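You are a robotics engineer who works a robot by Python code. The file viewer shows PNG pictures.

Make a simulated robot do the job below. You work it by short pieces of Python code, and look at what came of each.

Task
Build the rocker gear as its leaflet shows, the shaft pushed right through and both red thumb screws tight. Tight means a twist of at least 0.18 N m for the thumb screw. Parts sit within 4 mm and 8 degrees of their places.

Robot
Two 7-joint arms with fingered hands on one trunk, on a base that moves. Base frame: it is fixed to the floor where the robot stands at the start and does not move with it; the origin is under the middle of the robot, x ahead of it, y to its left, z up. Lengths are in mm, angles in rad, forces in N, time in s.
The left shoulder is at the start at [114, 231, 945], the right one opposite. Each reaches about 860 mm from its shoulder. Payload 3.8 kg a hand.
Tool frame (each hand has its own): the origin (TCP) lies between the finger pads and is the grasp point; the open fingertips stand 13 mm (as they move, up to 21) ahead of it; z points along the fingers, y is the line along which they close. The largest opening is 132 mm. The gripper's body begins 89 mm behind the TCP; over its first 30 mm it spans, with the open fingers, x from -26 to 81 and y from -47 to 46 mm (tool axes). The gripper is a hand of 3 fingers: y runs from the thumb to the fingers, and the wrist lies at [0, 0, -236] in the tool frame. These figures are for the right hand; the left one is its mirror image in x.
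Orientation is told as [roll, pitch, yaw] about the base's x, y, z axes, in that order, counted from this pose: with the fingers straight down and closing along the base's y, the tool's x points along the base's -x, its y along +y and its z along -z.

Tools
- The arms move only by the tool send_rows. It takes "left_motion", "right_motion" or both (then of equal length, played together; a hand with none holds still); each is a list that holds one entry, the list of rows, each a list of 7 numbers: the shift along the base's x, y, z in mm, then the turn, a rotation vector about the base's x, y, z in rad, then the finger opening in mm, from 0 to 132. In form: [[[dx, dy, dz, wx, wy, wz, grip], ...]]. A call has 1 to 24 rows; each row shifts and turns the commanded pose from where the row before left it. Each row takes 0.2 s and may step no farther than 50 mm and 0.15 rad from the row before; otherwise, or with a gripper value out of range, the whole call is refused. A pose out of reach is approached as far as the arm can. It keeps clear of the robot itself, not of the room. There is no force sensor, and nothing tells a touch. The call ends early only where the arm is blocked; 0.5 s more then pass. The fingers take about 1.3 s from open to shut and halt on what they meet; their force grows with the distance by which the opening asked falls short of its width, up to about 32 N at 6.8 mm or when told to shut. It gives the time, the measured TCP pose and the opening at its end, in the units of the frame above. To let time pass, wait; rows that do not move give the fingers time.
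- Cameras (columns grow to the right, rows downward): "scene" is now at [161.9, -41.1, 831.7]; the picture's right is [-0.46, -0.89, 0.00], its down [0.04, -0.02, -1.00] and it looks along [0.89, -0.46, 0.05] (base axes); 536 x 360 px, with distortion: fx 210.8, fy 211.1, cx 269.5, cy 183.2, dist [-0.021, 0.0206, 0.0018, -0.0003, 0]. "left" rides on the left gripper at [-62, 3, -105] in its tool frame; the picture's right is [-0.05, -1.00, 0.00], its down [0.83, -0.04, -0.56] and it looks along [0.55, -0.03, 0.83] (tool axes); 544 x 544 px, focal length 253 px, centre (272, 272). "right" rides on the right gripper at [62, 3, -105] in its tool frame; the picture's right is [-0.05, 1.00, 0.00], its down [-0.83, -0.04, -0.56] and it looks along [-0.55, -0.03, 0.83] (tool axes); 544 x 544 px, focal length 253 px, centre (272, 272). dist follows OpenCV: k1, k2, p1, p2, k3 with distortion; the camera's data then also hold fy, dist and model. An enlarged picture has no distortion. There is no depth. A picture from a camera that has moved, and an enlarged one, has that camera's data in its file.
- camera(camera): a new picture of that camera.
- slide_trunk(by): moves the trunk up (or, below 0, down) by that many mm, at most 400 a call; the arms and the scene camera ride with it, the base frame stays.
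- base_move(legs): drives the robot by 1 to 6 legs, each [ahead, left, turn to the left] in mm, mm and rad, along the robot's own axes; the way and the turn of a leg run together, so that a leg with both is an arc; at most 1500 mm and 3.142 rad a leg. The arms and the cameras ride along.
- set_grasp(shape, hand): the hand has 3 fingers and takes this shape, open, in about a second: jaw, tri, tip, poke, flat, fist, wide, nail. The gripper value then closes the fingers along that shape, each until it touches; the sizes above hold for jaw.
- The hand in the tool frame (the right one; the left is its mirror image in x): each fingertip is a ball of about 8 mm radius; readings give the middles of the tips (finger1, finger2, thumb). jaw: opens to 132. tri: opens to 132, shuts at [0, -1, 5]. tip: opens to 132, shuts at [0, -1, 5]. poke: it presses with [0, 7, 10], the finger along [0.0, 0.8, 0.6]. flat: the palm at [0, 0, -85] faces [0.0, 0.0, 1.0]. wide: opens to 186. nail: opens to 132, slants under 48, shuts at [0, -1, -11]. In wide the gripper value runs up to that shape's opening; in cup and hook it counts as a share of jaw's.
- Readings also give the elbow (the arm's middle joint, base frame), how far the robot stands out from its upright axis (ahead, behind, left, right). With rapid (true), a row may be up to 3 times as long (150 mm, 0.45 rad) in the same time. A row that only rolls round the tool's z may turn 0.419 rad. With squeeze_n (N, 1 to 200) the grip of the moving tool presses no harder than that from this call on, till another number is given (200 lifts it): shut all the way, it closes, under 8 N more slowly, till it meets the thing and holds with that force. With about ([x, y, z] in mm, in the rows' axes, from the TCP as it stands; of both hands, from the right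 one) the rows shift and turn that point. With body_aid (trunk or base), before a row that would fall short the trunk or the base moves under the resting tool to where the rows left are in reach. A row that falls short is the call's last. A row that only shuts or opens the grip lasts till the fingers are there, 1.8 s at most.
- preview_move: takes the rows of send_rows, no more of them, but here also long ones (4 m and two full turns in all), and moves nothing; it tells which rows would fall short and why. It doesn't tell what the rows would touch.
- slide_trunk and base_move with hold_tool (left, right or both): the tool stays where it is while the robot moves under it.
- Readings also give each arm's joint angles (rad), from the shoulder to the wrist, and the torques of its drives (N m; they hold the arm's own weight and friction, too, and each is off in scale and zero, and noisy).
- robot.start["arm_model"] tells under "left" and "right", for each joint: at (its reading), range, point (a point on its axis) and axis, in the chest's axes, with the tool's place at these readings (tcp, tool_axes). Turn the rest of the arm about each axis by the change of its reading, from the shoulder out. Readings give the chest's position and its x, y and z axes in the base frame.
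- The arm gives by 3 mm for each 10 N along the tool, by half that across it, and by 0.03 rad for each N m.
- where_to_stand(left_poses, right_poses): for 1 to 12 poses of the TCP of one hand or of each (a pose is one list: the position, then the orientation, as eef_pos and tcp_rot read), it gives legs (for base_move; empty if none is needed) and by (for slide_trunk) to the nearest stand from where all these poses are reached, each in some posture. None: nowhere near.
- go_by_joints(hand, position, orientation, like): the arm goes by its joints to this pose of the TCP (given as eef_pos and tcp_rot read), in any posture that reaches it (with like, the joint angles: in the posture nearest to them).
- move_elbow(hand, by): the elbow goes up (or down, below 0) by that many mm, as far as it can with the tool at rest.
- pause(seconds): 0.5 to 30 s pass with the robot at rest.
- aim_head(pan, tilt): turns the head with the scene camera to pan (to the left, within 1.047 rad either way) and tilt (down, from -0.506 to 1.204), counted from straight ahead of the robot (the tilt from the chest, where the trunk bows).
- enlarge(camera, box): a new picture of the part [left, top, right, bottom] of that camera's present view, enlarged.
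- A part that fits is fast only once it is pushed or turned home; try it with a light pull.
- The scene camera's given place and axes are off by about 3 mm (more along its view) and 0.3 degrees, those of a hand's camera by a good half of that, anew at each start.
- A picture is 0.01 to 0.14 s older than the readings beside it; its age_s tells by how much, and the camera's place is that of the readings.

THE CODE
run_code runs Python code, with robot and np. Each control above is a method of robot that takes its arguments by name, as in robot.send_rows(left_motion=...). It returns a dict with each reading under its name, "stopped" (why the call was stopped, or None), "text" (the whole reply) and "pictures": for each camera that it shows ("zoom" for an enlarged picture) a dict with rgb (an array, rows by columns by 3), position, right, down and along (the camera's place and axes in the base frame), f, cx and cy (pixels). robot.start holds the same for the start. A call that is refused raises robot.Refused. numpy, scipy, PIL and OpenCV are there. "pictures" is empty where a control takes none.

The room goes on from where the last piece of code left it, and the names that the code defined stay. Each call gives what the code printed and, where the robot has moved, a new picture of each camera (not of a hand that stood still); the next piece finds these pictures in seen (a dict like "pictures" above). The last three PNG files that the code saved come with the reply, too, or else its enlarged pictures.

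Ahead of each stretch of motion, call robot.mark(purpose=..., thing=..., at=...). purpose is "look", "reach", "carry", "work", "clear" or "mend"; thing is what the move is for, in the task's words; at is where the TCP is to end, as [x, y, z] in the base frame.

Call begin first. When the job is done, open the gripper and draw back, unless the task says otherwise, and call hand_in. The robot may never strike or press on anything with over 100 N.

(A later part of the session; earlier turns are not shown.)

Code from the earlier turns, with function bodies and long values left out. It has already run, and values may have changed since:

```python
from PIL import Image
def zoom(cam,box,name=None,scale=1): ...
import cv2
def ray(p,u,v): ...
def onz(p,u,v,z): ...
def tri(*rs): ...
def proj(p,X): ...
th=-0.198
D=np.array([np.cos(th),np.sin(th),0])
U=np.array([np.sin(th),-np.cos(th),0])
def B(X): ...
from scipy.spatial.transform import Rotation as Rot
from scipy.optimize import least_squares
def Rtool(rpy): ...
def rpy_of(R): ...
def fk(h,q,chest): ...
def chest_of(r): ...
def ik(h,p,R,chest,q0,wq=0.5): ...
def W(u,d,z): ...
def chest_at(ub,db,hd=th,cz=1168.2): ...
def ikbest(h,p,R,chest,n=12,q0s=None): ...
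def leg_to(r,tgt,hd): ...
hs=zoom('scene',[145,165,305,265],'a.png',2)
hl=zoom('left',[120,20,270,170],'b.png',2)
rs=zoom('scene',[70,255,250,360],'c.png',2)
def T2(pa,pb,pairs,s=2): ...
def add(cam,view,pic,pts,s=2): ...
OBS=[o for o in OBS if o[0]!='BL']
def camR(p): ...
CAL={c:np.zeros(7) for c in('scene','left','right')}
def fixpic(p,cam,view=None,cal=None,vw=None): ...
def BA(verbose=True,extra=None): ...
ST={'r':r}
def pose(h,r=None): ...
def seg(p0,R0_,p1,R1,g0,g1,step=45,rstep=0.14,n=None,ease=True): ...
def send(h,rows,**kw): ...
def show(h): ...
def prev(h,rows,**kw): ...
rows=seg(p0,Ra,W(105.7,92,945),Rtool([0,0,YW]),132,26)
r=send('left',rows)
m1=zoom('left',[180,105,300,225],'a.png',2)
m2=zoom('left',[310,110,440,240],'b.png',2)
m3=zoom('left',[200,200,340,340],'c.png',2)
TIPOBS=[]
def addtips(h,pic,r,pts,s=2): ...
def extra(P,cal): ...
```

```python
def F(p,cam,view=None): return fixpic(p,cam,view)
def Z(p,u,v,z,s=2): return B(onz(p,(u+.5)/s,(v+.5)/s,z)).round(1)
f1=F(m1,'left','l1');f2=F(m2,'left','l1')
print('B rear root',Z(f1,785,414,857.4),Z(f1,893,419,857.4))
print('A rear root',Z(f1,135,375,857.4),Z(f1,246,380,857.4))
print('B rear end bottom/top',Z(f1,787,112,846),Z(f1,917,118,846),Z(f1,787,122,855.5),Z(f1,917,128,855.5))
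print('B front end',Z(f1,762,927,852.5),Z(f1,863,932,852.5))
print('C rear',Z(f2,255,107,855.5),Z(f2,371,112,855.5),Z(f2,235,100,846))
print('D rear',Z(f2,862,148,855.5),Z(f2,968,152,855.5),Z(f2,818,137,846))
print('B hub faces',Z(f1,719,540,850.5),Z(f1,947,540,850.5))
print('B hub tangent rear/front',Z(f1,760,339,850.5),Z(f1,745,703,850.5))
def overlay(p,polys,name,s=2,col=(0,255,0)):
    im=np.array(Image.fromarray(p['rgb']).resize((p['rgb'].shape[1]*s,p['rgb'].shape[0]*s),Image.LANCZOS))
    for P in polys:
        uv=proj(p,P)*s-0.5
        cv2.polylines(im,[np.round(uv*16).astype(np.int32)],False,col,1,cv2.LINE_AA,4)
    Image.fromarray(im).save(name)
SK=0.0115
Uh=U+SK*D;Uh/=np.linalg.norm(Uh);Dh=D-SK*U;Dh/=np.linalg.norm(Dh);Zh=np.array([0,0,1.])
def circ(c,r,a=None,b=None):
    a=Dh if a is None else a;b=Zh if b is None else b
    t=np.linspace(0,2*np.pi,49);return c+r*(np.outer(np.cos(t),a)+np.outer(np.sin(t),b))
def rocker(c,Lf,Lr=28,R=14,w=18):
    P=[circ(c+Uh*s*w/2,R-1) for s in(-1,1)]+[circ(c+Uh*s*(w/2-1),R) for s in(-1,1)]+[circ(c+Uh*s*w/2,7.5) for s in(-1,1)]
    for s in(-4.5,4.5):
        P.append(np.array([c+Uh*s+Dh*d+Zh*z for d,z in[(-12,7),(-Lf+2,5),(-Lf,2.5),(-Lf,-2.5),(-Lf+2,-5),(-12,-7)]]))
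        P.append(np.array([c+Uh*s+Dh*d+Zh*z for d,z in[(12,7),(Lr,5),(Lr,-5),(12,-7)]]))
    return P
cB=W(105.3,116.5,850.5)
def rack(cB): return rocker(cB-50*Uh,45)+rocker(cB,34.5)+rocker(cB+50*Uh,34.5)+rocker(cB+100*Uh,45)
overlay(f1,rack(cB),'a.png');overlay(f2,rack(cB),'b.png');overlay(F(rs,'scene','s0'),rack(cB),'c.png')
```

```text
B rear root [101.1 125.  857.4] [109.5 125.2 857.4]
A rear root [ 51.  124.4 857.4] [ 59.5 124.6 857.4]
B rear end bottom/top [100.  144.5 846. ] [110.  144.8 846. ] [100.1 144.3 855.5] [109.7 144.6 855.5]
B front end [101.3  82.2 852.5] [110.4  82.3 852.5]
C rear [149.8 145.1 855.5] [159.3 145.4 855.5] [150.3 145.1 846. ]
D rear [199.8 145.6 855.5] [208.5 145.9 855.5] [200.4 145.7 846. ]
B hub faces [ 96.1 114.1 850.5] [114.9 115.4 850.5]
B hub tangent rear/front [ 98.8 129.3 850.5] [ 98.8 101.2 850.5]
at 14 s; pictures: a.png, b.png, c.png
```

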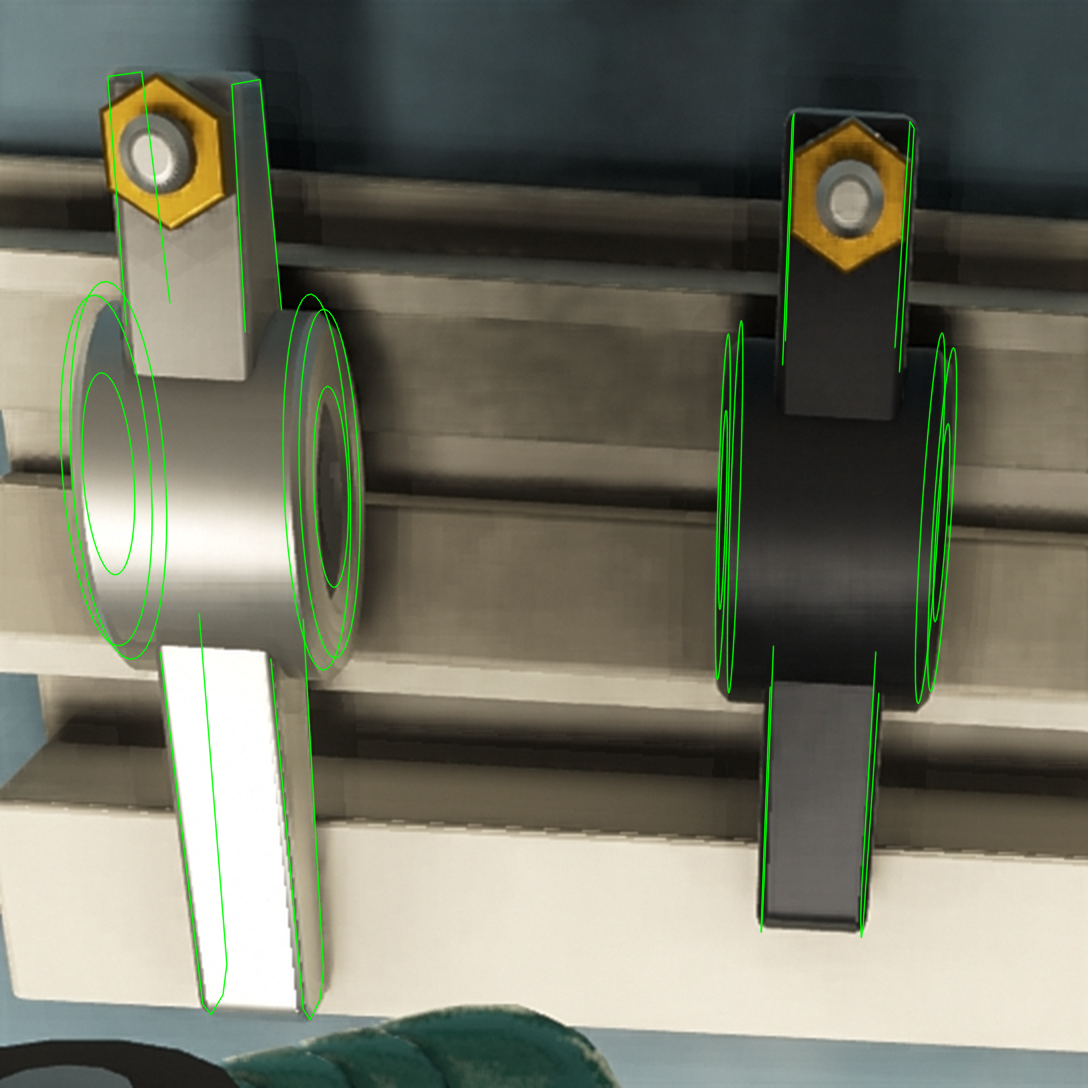

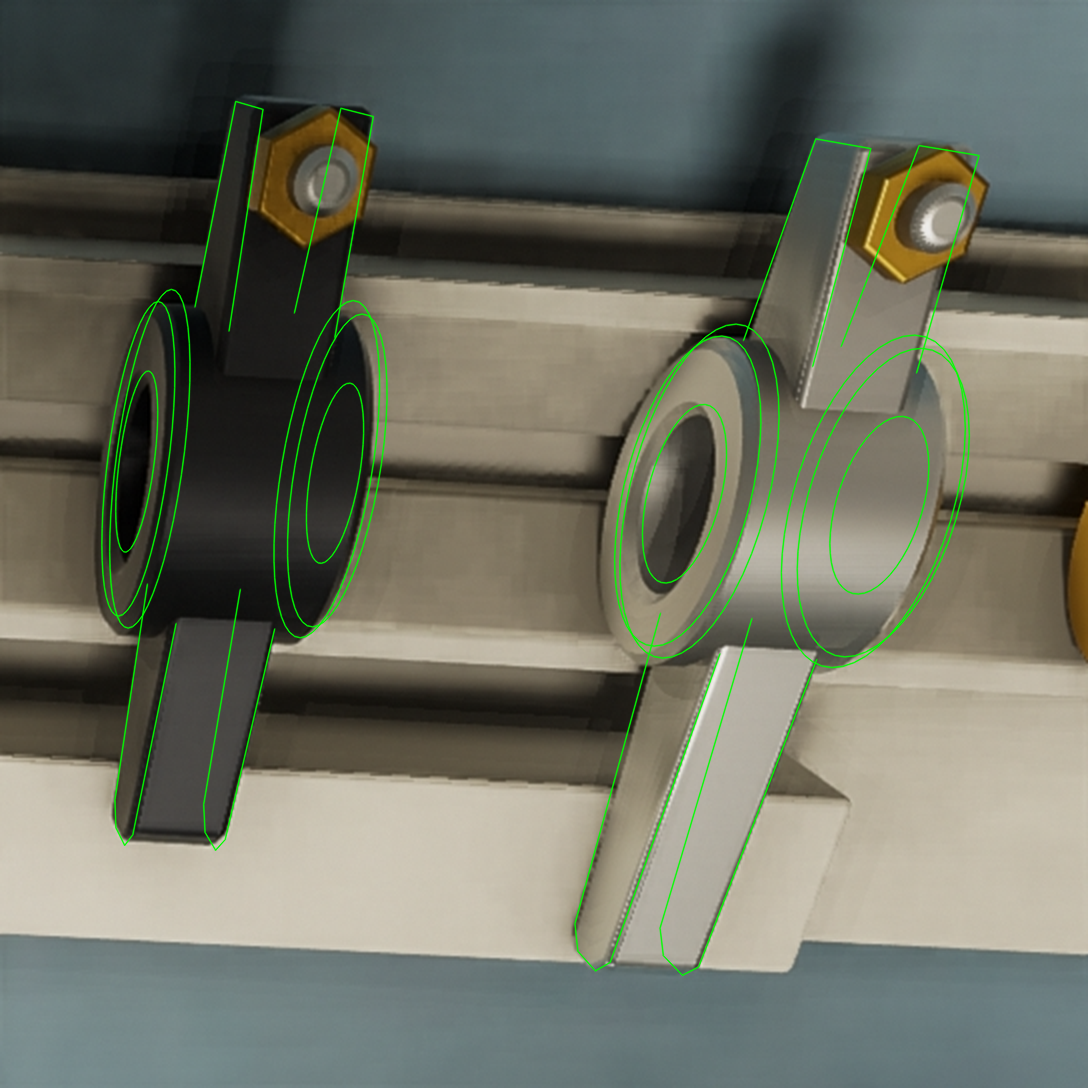

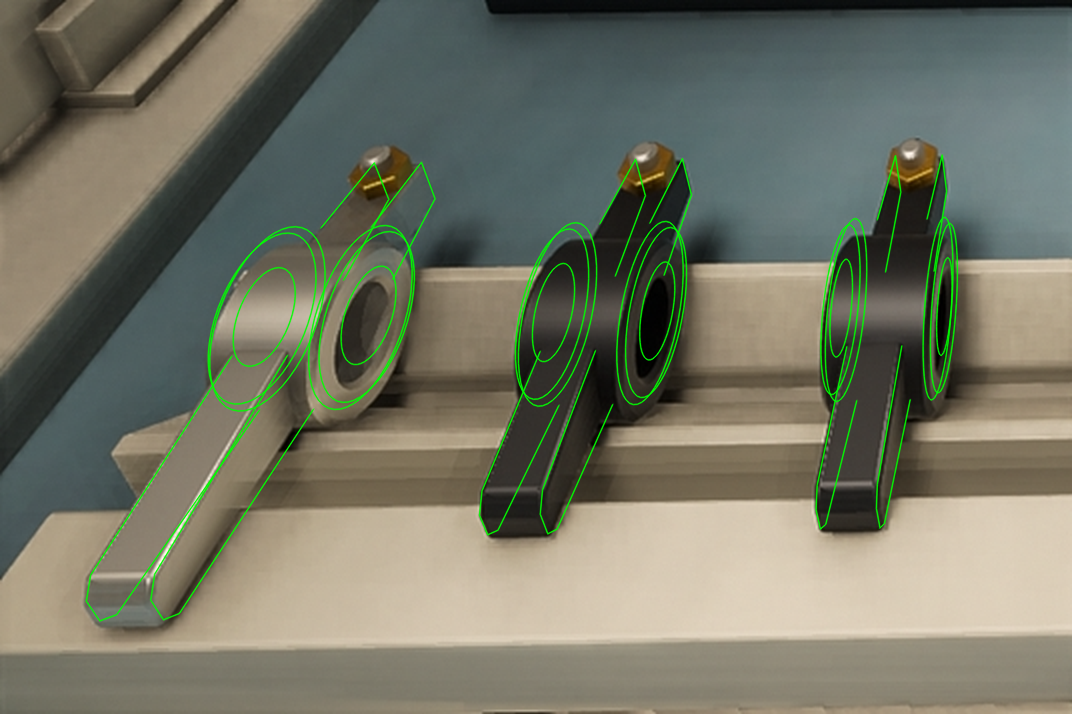

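```python
YH=th+SK
def rocker(c,Lf,Lr=29.7,R=14,w=18,Rm=None):
    u_,d_,z_=(Uh,Dh,Zh) if Rm is None else Rm
    P=[circ(c+u_*s*w/2,R-1,d_,z_) for s in(-1,1)]+[circ(c+u_*s*(w/2-1),R,d_,z_) for s in(-1,1)]+[circ(c+u_*s*w/2,7.5,d_,z_) for s in(-1,1)]
    for s in(-4.75,4.75):
        P.append(np.array([c+u_*s+d_*d+z_*z for d,z in[(-10,9.7),(-Lf+2,7.5),(-Lf,5),(-Lf,0),(-Lf+2,-2.5),(-13,-4)]]))
        P.append(np.array([c+u_*s+d_*d+z_*z for d,z in[(10,9.7),(Lr,7.7),(Lr,-2),(13,-4)]]))
    P.append(circ(c+d_*25+z_*14.3,1.5,u_,d_))
    return P
cB=W(105.35,115.1,847.8)
Rg=Rtool([0,0,YH-np.pi/2-0.155])
mid=cB+Dh*(-33-8+29.7+7.5)/2
tcp=mid-Rg@np.array([5.7,0,0]);tcp[2]=893
p0,Ra=pose('left')
rows=seg(p0,Ra,tcp,Rg,26,78,rstep=0.148)
print(len(rows));prev('left',rows)
```

```text
16
every row is in reach
left fingertips at the last pose, as now bent (base frame): [[1046.0, -460.0, 887.0], [1054.0, -438.0, 887.0], [1017.0, -437.0, 889.0]]
at 14 s; pictures: scene
```

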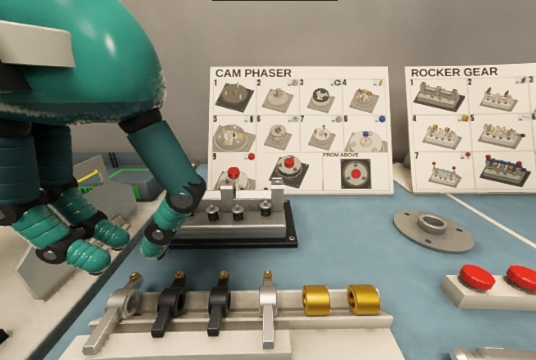

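```python
r=send('left',rows)
def tipsW(h,r=None):
    r=r or ST['r'];p,R=pose(h,r);return [p+R@np.array(t) for t in r[h+'_fingertips']]
print('aim',B(tcp),YH-np.pi/2-0.155,'tips',[B(t).round(1) for t in tipsW('left')])
g1=zoom('left',[170,130,370,330]);gs=zoom('scene',[100,215,280,360])
def tipcirc(h,cam_p):
    out=[]
    for t,rad in zip(tipsW(h),(7.5,7.5,8.1)):
        v=t-cam_p['position'];v/=np.linalg.norm(v);a=np.cross(v,[0.3,0.2,1]);a/=np.linalg.norm(a);out.append(circ(t,rad,a,np.cross(v,a)))
    return out
f=F(g1,'left');overlay(f,rocker(cB,33)+rocker(cB-50*Uh,44)+tipcirc('left',f),'a.png')
f=F(gs,'scene');overlay(f,rocker(cB,33)+tipcirc('left',f),'b.png')
```

```text
t 17.7 stop None | left B [111.2 113.6 891.1] rot [-0.001, 0.0, -1.921] w 77.1 tips [[-12.6, 47.0, 5.7], [12.2, 46.5, 5.1], [0.2, -47.8, 5.1]] q [1.773, 0.929, -1.62, 2.218, -1.616, 1.239, -1.637] tau [11.91, 3.33, 6.08, -0.22, -0.12, 0.03, -0.16]
aim [111.01 112.38 893.  ] -1.9122963267948967 tips [array([130.8, 158.1, 885.4]), array([106.2, 161.4, 886. ]), array([103.8,  66.4, 886. ])]
at 18 s; pictures: scene, left, a.png, b.png
```

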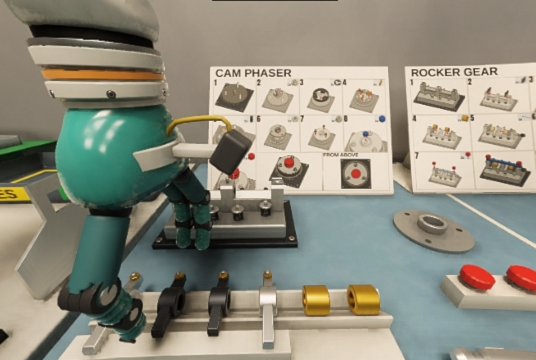

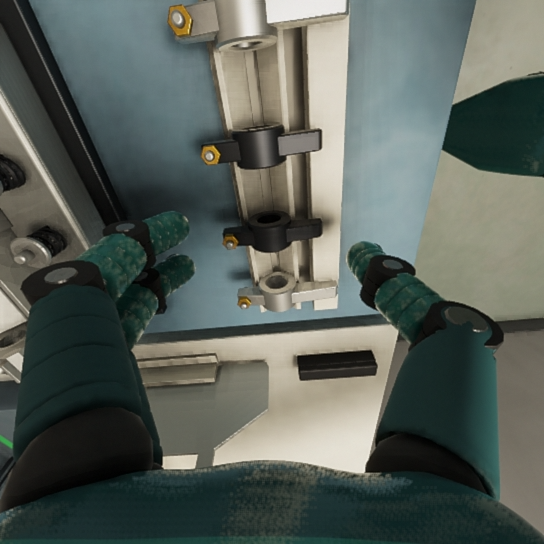

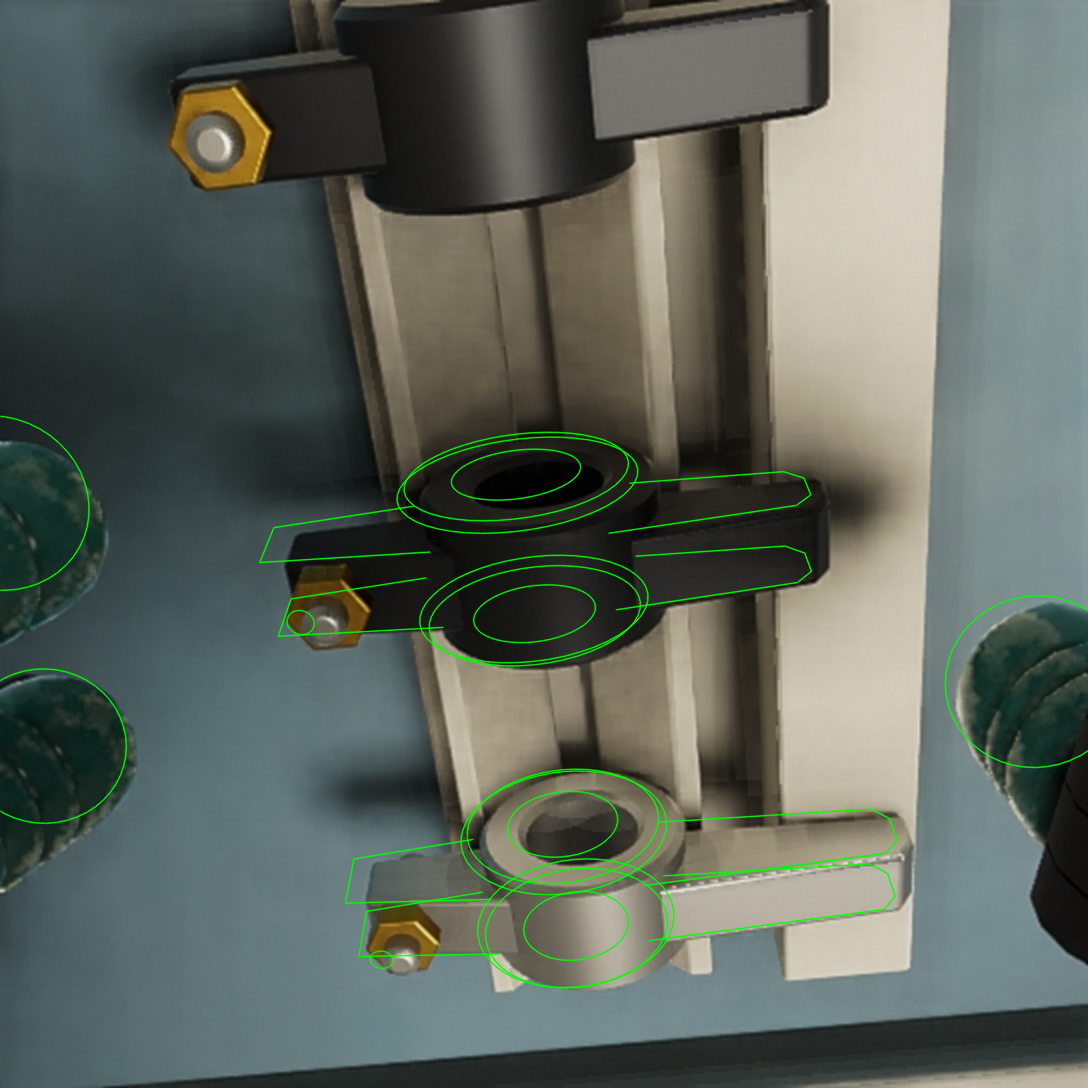

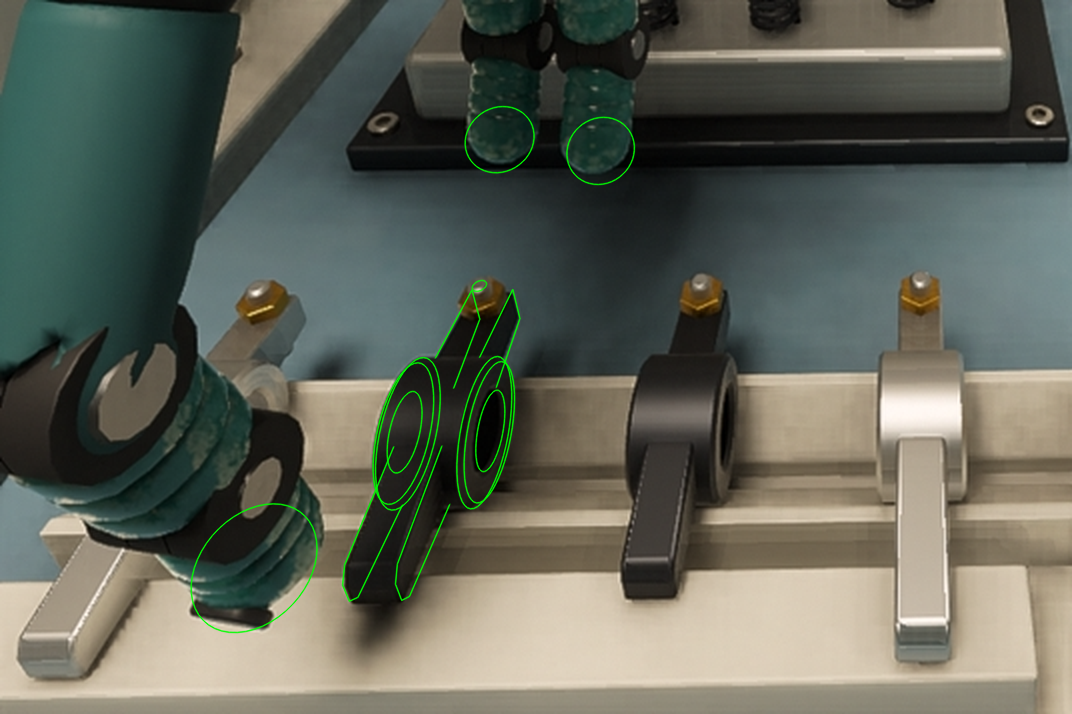

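```python
add('left','l2',g1,{'nutC':(213,144),'nutB':(323,625),'nutA':(401,960),'C_rL':(597,139),'C_rR':(588,40),'C_tL':(814,104),'C_tR':(806,7),'A_tL':(902,908),'A_tR':(899,858),'A_rL':(662,943),'A_rR':(663,893),'blockBL':(787,979)})
addtips('left',g1,r,{0:(24,524),1:(61,748),2:(1042,687)})
OBS=[o for o in OBS if not(o[0]=='blockBL' and o[2]=='l1') and not (o[0]=='sbFR') and o[0]!='pedRfR']
def extra(P,cal):
    out=[np.zeros(0)]
    for h,m,X,uv in TIPOBS:
        q=fixpic(m,h,cal=cal[h],vw=np.zeros(6));out.append((proj(q,X)[0]-uv)/m['f']*120/0.8)
    return np.concatenate(out)
BA(extra=extra);print(extra(None,CAL)*0.8)
```

```text
scene [-0.21  0.39 -9.21] [-1.4 -0.9  2.5  2.3]
left [ 0.97  0.25 -2.45] [-0.5  1.9  1.2 -1.1]
right [-0.02 -0.84 -0.1 ] [-5.2 -1.3 -3.4 -0.6]
l0 [ 0.04 -0.11 -0.02] [-2.  -0.2  0.3]
l1 [-0.18  0.14 -0.18] [1.1 0.4 0.1]
l2 [ 0.18 -0.04  0.23] [ 0.2 -0.5 -0.7]
r0 [-0.02  0.01 -0.01] [-0.8 -0.5  0.3]
s0 [-0.02  0.01  0.  ] [ 0.2  0.1 -0. ]
A_rL [ 49.9 103.7 857.1] [1.9 1.3 1.  0.6 1.7]
A_rR [ 58.6 103.8 856.8] [1.4 1.5 1.2 0.9 1.4]
A_tL [ 50.2  71.9 854.4] [0.8 1.5 0.9 0.7 1.5]
A_tR [ 58.7  72.1 854.2] [0.5 1.3 1.2 0.6 0.7]
BR [239.7 343.6 833. ] [0.7 0.9 0.8]
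B_rL [ 99.8 104.2 856.6] [0.3 0.8 1.1 0.6]
B_rR [108.6 104.3 856.3] [0.6 1.1 0.9 0.6]
B_tL [100.2  83.6 854. ] [0.5 0.6 1.  0.4]
B_tR [109.   83.7 854.1] [0.9 0.7 1.4 0.2]
C_rL [149.8 104.7 856.1] [0.2 0.9 1.3 0.6 0.5]
C_rR [158.4 104.9 856.2] [1.  0.7 0.6 0.7 0.5]
C_tL [150.4  84.  853.9] [1.7 0.8 0.3 1.2 1.3]
C_tR [158.9  84.3 854.3] [1.2 0.5 1.  1.  2.2]
D_rL [199.8 105.6 856.2] [0.4 0.8 1.7 0.9]
D_rR [208.6 105.7 856.2] [0.6 0.4 1.2 0.2]
D_tL [200.4  73.8 854.2] [1.5 0.5 2.1 0.5]
D_tR [209.1  74.  854.4] [1.2 0.8 1.8 0.9]
FL [ 34.7 226.8 833.2] [0.7 0.3 0.4]
FR [241.  229.2 833.1] [0.6 0.7 0.7]
P1 [ 74.5 309.3 879. ] [0.2 0.2]
P3 [156.4 310.1 878.9] [0.1 0.1]
P4 [199.4 311.2 878.8] [0.5 0.4]
S1 [438.4 138.4 858.8] [0.4 0.4]
S2 [490.5 139.  858.5] [0.2 0.2]
V1 [ 75.3 255.5 883.7] [1.  0.5 1.4]
V2 [118.4 244.9 883.7] [0.4 0.4 2. ]
V3 [157.3 245.6 883.8] [0.3 0.2]
V4 [200.  257.1 883.8] [0.6 0.3]
blockBL [ 29.4  85.7 844.2] [0.6 0.8 1.3 0.2]
blockBR [224.1  88.5 844.1] [0.6 1.2 0.9 0.5]
blockFR [224.8  70.2 844.3] [1.8 0.4 0.8 0.3]
h1 [457.1 229.1 826.4] [0.2 0.2 0.2]
h2 [528.1 257.  826.3] [0.1 0.1 0.4]
nutA [ 53.6 138.9 860.8] [0.1 0.5 0.1 0.2 0.3]
nutB [103.8 139.4 860.9] [0.7 1.3 0.4 0.3 0.3]
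nutC [153.8 140.  860.9] [0.5 0.4 0.9 0.3 0.4]
nutD [204.  141.1 860.9] [1.4 0.6 1.  1.5]
pedLfL [ 45.2 269.4 898.8] [0.3 0.2]
pedLfR [ 65.2 269.3 898.9] [0.7 0.6]
pedMfL [127.5 269.5 899.5] [0.6 0.5]
pedMfR [147.3 269.6 899.3] [0.2 0.2]
pedRfL [209.6 269.7 899.5] [1.  0.8]
pin [137.2 285.1 911.5] [0.4 0.3]
plBR [247.5 351.3 830.4] [0.4 0.3 0.6]
plFL [ 26.6 218.4 830.4] [0.2 0.5 0.6]
plFR [249.6 221.1 830.4] [0.3 0.4 0.7]
railBR [329.1 133.5 841. ] [0.8 0.7]
railFR [329.5 100.9 840.8] [0.4 0.4]
sbBL [419.2 151.3 842.6] [0.6 0.5 0.5]
sbBR [509.7 152.4 842.5] [0.5 0.5]
sbFL [419.6 125.4 842.5] [0.3 0.5 0.3]
sbFLb [419.8 125.3 820.8] [0.4 0.9 2.3]
shtip [359.8  67.2 845.4] [0.3 0.6 1.1]
[ 1.2  -0.17  0.88 -0.    2.28  0.97 -1.27 -1.82 -0.48 -0.09  0.76 -0.4 ]
at 18 s; pictures: none, as the robot has not moved
```

```python
cB=W(104.2,114.4,846.6)
def pinch_pose(c,Lf,zf=5.9,tz=5.1,ang=0.014):
    # thumb at the front end, finger 2 at the rear end
    L=Lf+8.1+29.7+7.5;dy=np.sqrt(L*L-144);sk=np.arctan2(12,dy)
    R=Rtool([0,0,th+ang-np.pi/2-sk]);dd=Rot.from_euler('z',ang).apply(D)
    mid=c+dd*(-Lf-8.1+29.7+7.5)/2+Zh*zf
    return mid-R@np.array([6.2,-0.5,tz]),R
tcp,Rg=pinch_pose(cB,33)
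p0,Ra=pose('left')
r=send('left',seg(p0,Ra,tcp,Rg,78,70,n=4))
print('aim',B(tcp),rpy_of(Rg)[2],'tips',[B(t).round(1) for t in tipsW('left')])
g2=zoom('left',[190,180,360,350]);gs=zoom('scene',[120,250,240,360])
f=F(g2,'left');overlay(f,rocker(cB,33)+tipcirc('left',f),'a.png')
f=F(gs,'scene');overlay(f,rocker(cB,33)+tipcirc('left',f),'b.png')
```

```text
t 18.9 stop None | left B [111.1 113.  858.5] rot [-0.003, 0.001, -1.91] w 69.9 tips [[-11.8, 42.5, 5.1], [11.6, 42.5, 5.0], [0.2, -43.6, 3.7]] q [1.709, 0.892, -1.66, 2.194, -1.71, 1.21, -1.606] tau [11.83, 3.05, 5.68, 0.37, -0.18, -0.1, -0.08]
aim [110.44 112.08 857.6 ] -1.9086594020307412 tips [array([128.8, 153.4, 853.3]), array([105.6, 156.7, 853.4]), array([104.8,  69.8, 854.9])]
at 19 s; pictures: scene, left, a.png, b.png
```

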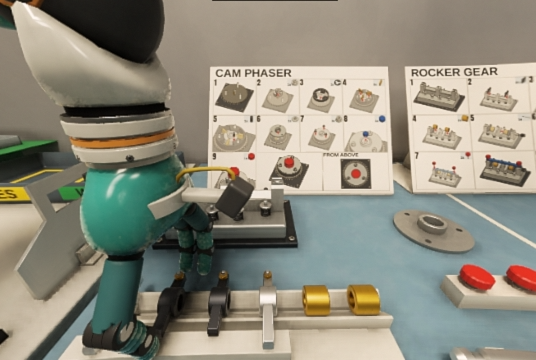

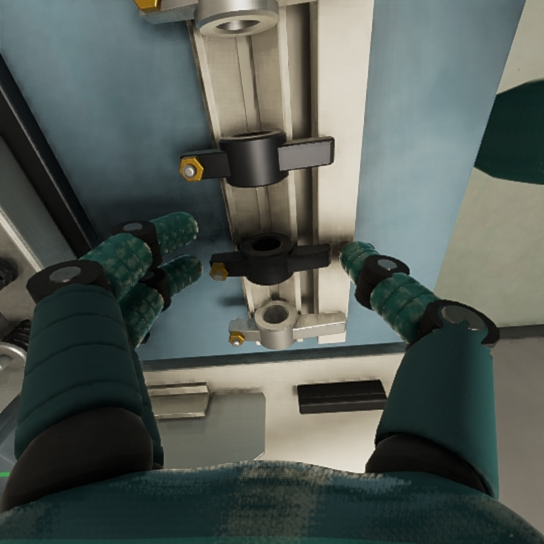

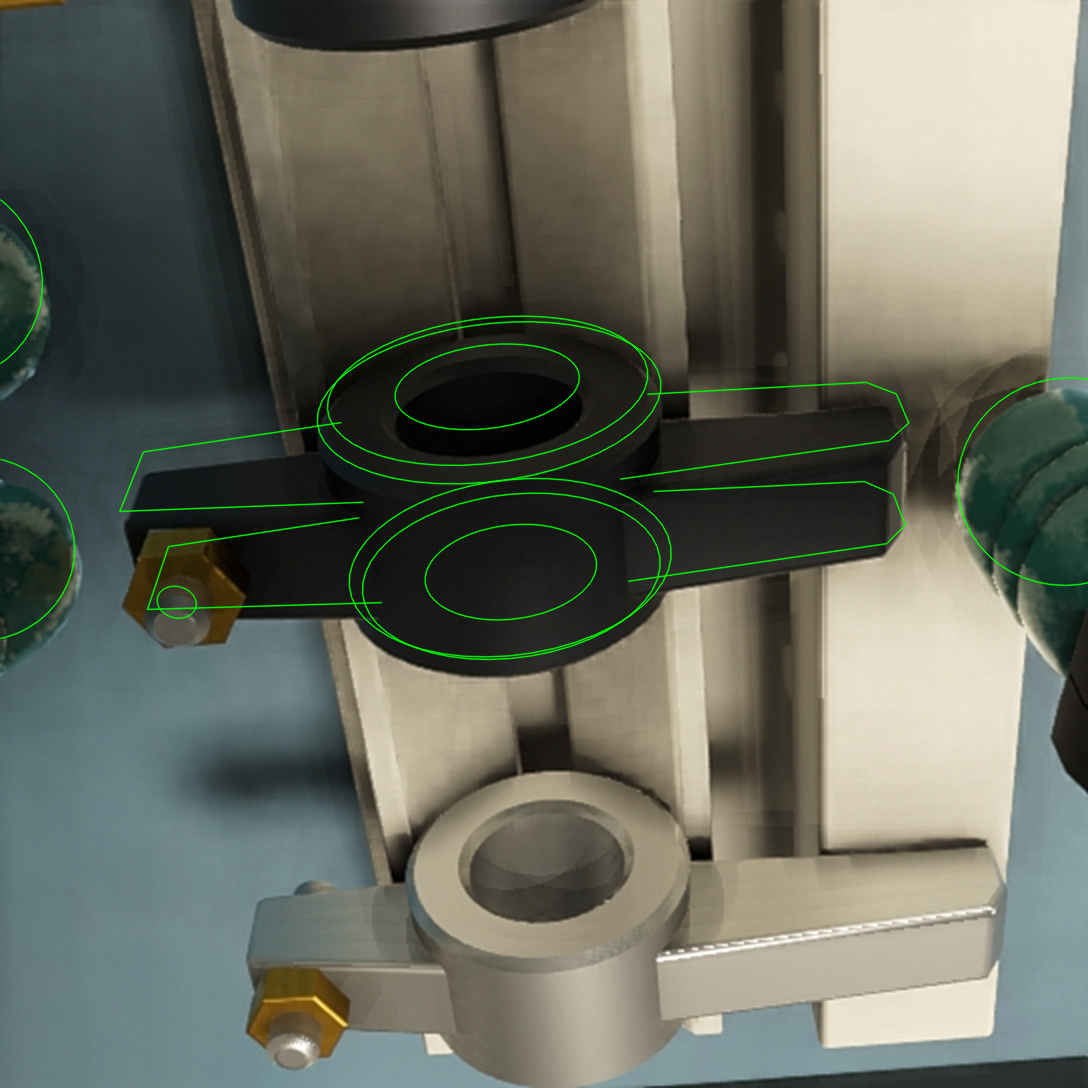

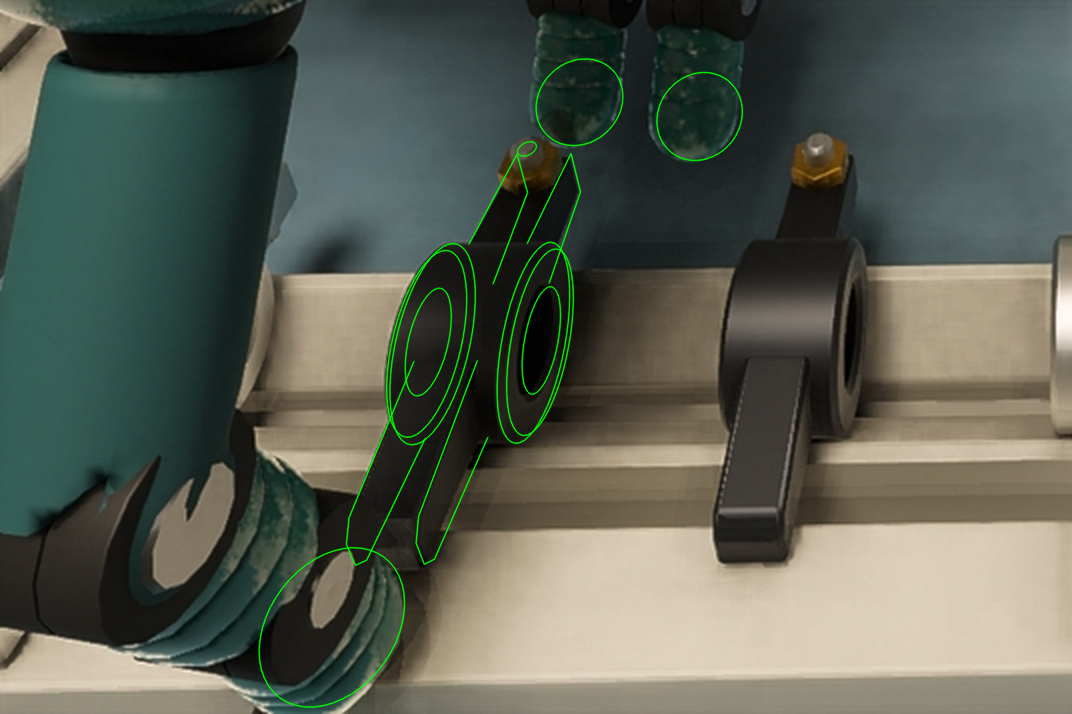

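```python
def mv(du,dd,dz,g,w=(0,0,0),n=1):
    v=(Uh*du+Dh*dd+Zh*dz)/n
    return [[float(x) for x in np.r_[v,np.array(w)/n,g]] for _ in range(n)]
r=send('left',mv(-0.9,-0.6,-1.9,67)+mv(0,0,0,52),squeeze_n=28)
print('tips',[B(t).round(1) for t in tipsW('left')])
g2=zoom('left',[190,180,360,350])
f=F(g2,'left');overlay(f,rocker(cB,33)+tipcirc('left',f),'a.png')
```

```text
t 20.5 stop None | left B [110. 111. 856.] rot [-0.004, 0.003, -1.909] w 54.7 tips [[-11.8, 27.3, 3.5], [11.8, 37.5, 5.5], [0.4, -39.2, 4.1]] q [1.703, 0.894, -1.662, 2.197, -1.714, 1.208, -1.602] tau [13.2, 4.69, 6.33, -1.83, -0.99, 0.03, -0.31]
tips [array([125.5, 136.4, 852.4]), array([103.5, 149.8, 850.4]), array([104.1,  72.2, 852.1])]
at 20 s; pictures: scene, left, a.png
```

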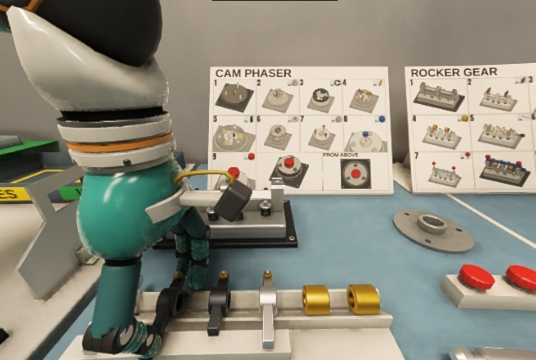

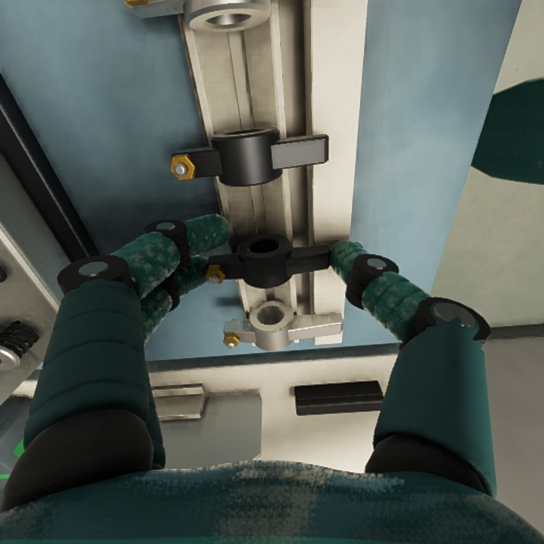

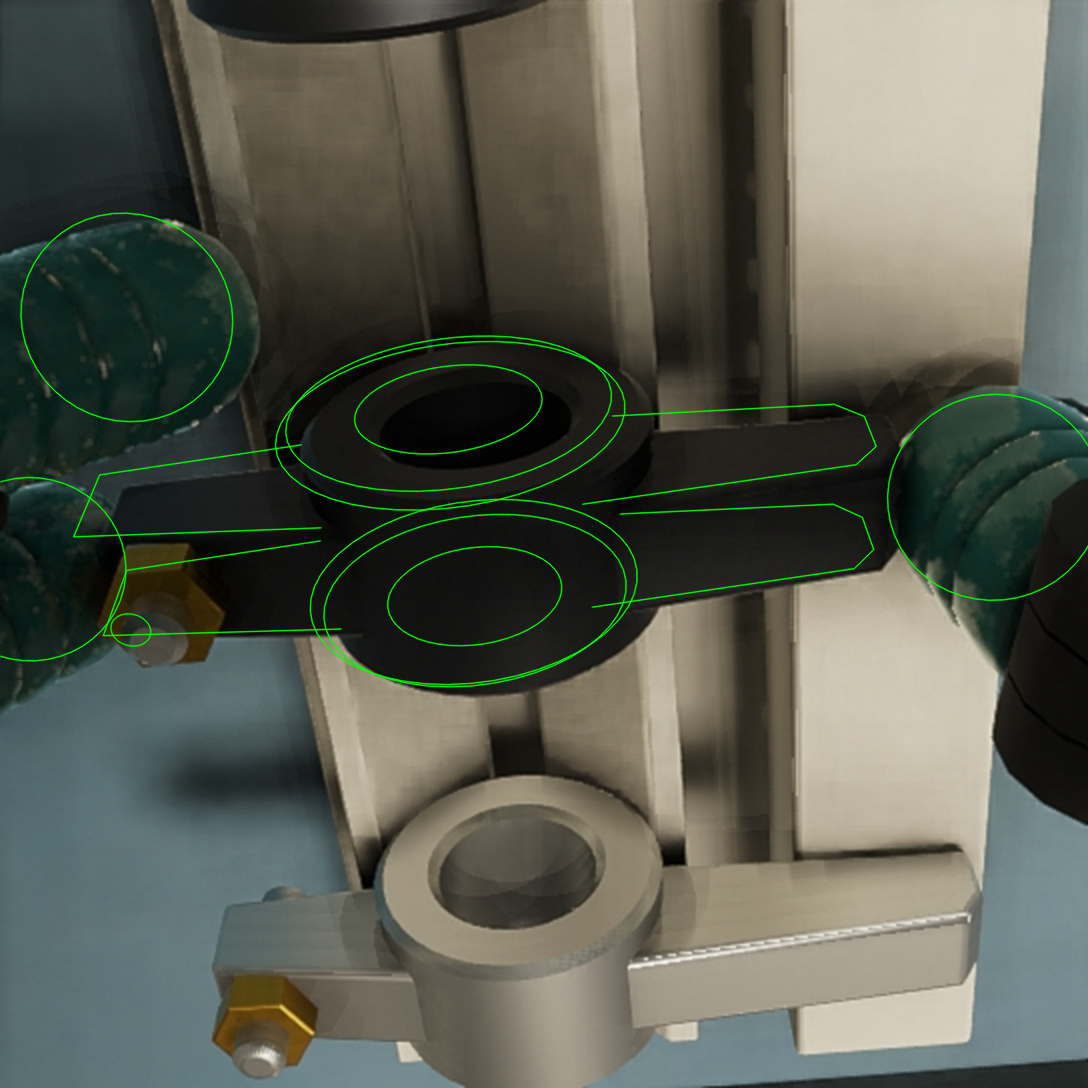

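```python
robot.mark(purpose='carry',thing='first dark rocker',at=[float(v) for v in W(82,283,896)])
r=send('left',mv(0,0,8,52)+mv(0,0,15,52)+mv(0,4,25,52)+mv(-2,10,25,52))
print('tips',[B(t).round(1) for t in tipsW('left')])
g3=zoom('left',[190,180,360,350],'a.png',2);gs=zoom('scene',[90,180,240,290],'b.png',2)
```

```text
t 22.0 stop None | left B [108.5 126.1 928. ] rot [-0.001, -0.001, -1.901] w 54.6 tips [[-11.8, 30.8, 5.4], [12.1, 38.6, 6.5], [0.6, -36.9, 4.1]] q [1.831, 0.977, -1.569, 2.199, -1.51, 1.279, -1.689] tau [12.12, 3.78, 6.57, -1.4, -0.2, -0.01, -0.08]
tips [array([124.3, 155.1, 922.6]), array([101.6, 166. , 921.4]), array([103.1,  89.6, 923.9])]
at 22 s; pictures: scene, left, a.png, b.png
```

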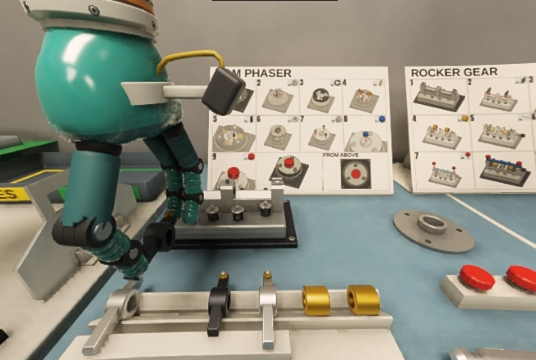

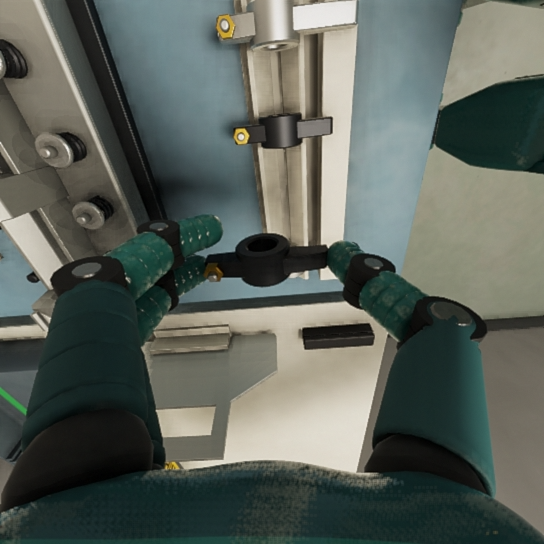

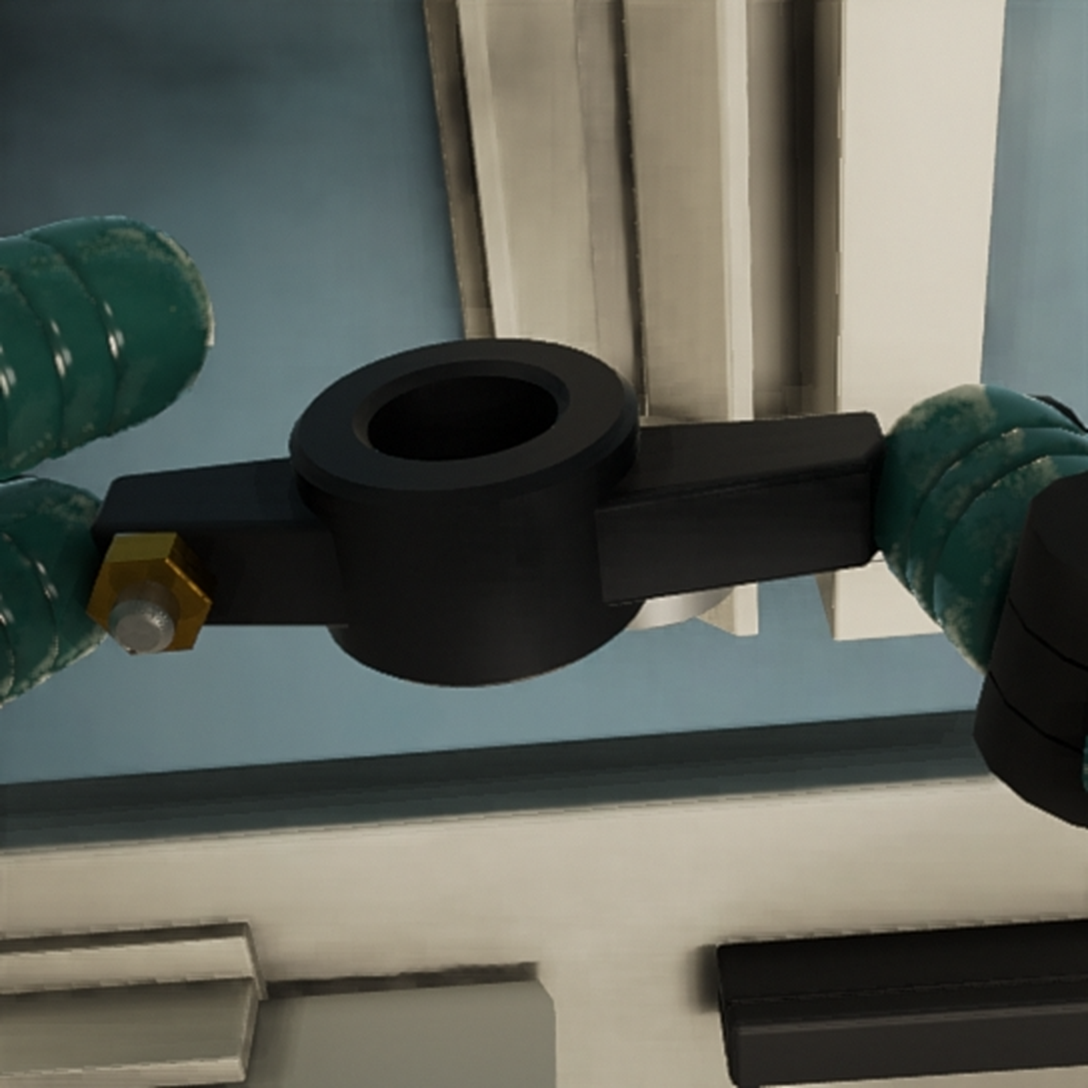

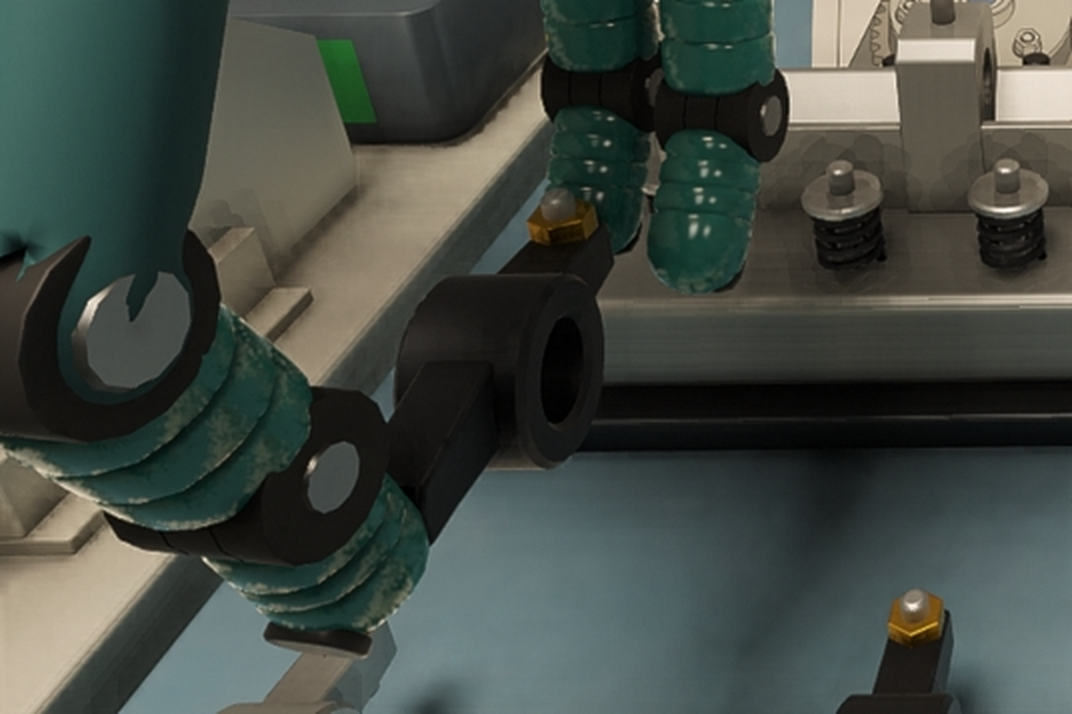

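```python
def RM(Lf): return {'nut':(0,25,14.3),'rL':(-4.35,-10.1,9.9),'rR':(4.35,-10.1,9.9),'tL':(-4.4,-Lf+2.3,7.5),'tR':(4.4,-Lf+2.3,7.5),'bL':(-4.3,10,9.9),'bR':(4.3,10,9.9),'fR':(9,0,0),'fL':(-9,0,0)}
H=np.array([Uh,Dh,Zh]).T   # head axes
def fitpose(model,views,c0,s=2):
    def f(x):
        Rm=H@Rot.from_rotvec(x[3:]).as_matrix();res=[]
        for p,pts in views:
            for k,uv in pts.items():
                X=x[:3]+Rm@np.array(model[k]);dist=(X-p['position'])@p['along']
                res.append((proj(p,X)[0]-(np.array(uv)+.5)/s)/p['f']*dist)
        return np.r_[np.concatenate(res),x[3:]*1.0]
    s_=least_squares(f,np.r_[c0,0,0,0],loss='soft_l1',f_scale=0.3)
    print('fit',B(s_.x[:3]).round(2),'rot(u,d,z) deg',np.degrees(s_.x[3:]).round(1),'rms',np.sqrt(np.mean(s_.fun**2)).round(2))
    return s_.x[:3],H@Rot.from_rotvec(s_.x[3:]).as_matrix()
vl=(F(g3,'left'),{'nut':(140,631),'rR':(596,511),'rL':(604,603),'tR':(868,468),'tL':(866,562),'bR':(335,532),'bL':(345,625),'fR':(461,412)})
vs=(F(gs,'scene'),{'nut':(556,200),'rL':(424,363),'rR':(492,365),'tR':(413,487),'fR':(559,372)})
c,Rm=fitpose(RM(33),[vl],W(102,128,917))
c,Rm=fitpose(RM(33),[vl,vs],W(102,128,917))
p,R=pose('left');print('in tool',R.T@(c-p))
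print('bore',B(tri(ray(F(hs,'scene','s0'),275/2,201/2),ray(F(hl,'left','l0'),183/2,520/2))[0]))
def head(o=None):
    c0=W(137.3,285.1,886.2) if o is None else o;P=[]
    for uc in(-82,0,82):
        for s in(-10,10):
            P.append(np.array([c0+Uh*(uc+s)+Dh*d+Zh*z for d,z in[(-15.5,-20),(-15.5,13),(-11,17.3),(11,17.3),(15.5,13),(15.5,-20)]]))
            P.append(circ(c0+Uh*(uc+s),7.5))
    return P
overlay(F(hs,'scene','s0'),head(),'a.png');overlay(F(hl,'left','l0'),head(),'b.png')
```

```text
fit [101.39 129.53 920.72] rot(u,d,z) deg [0.1 0.1 0.5] rms 0.18
fit [101.23 129.53 920.23] rot(u,d,z) deg [-360.1    0.1    0.2] rms 1.21
in tool [7.68 2.44 7.76]
bore [ 65.35 283.72 887.33]
at 22 s; pictures: a.png, b.png
```

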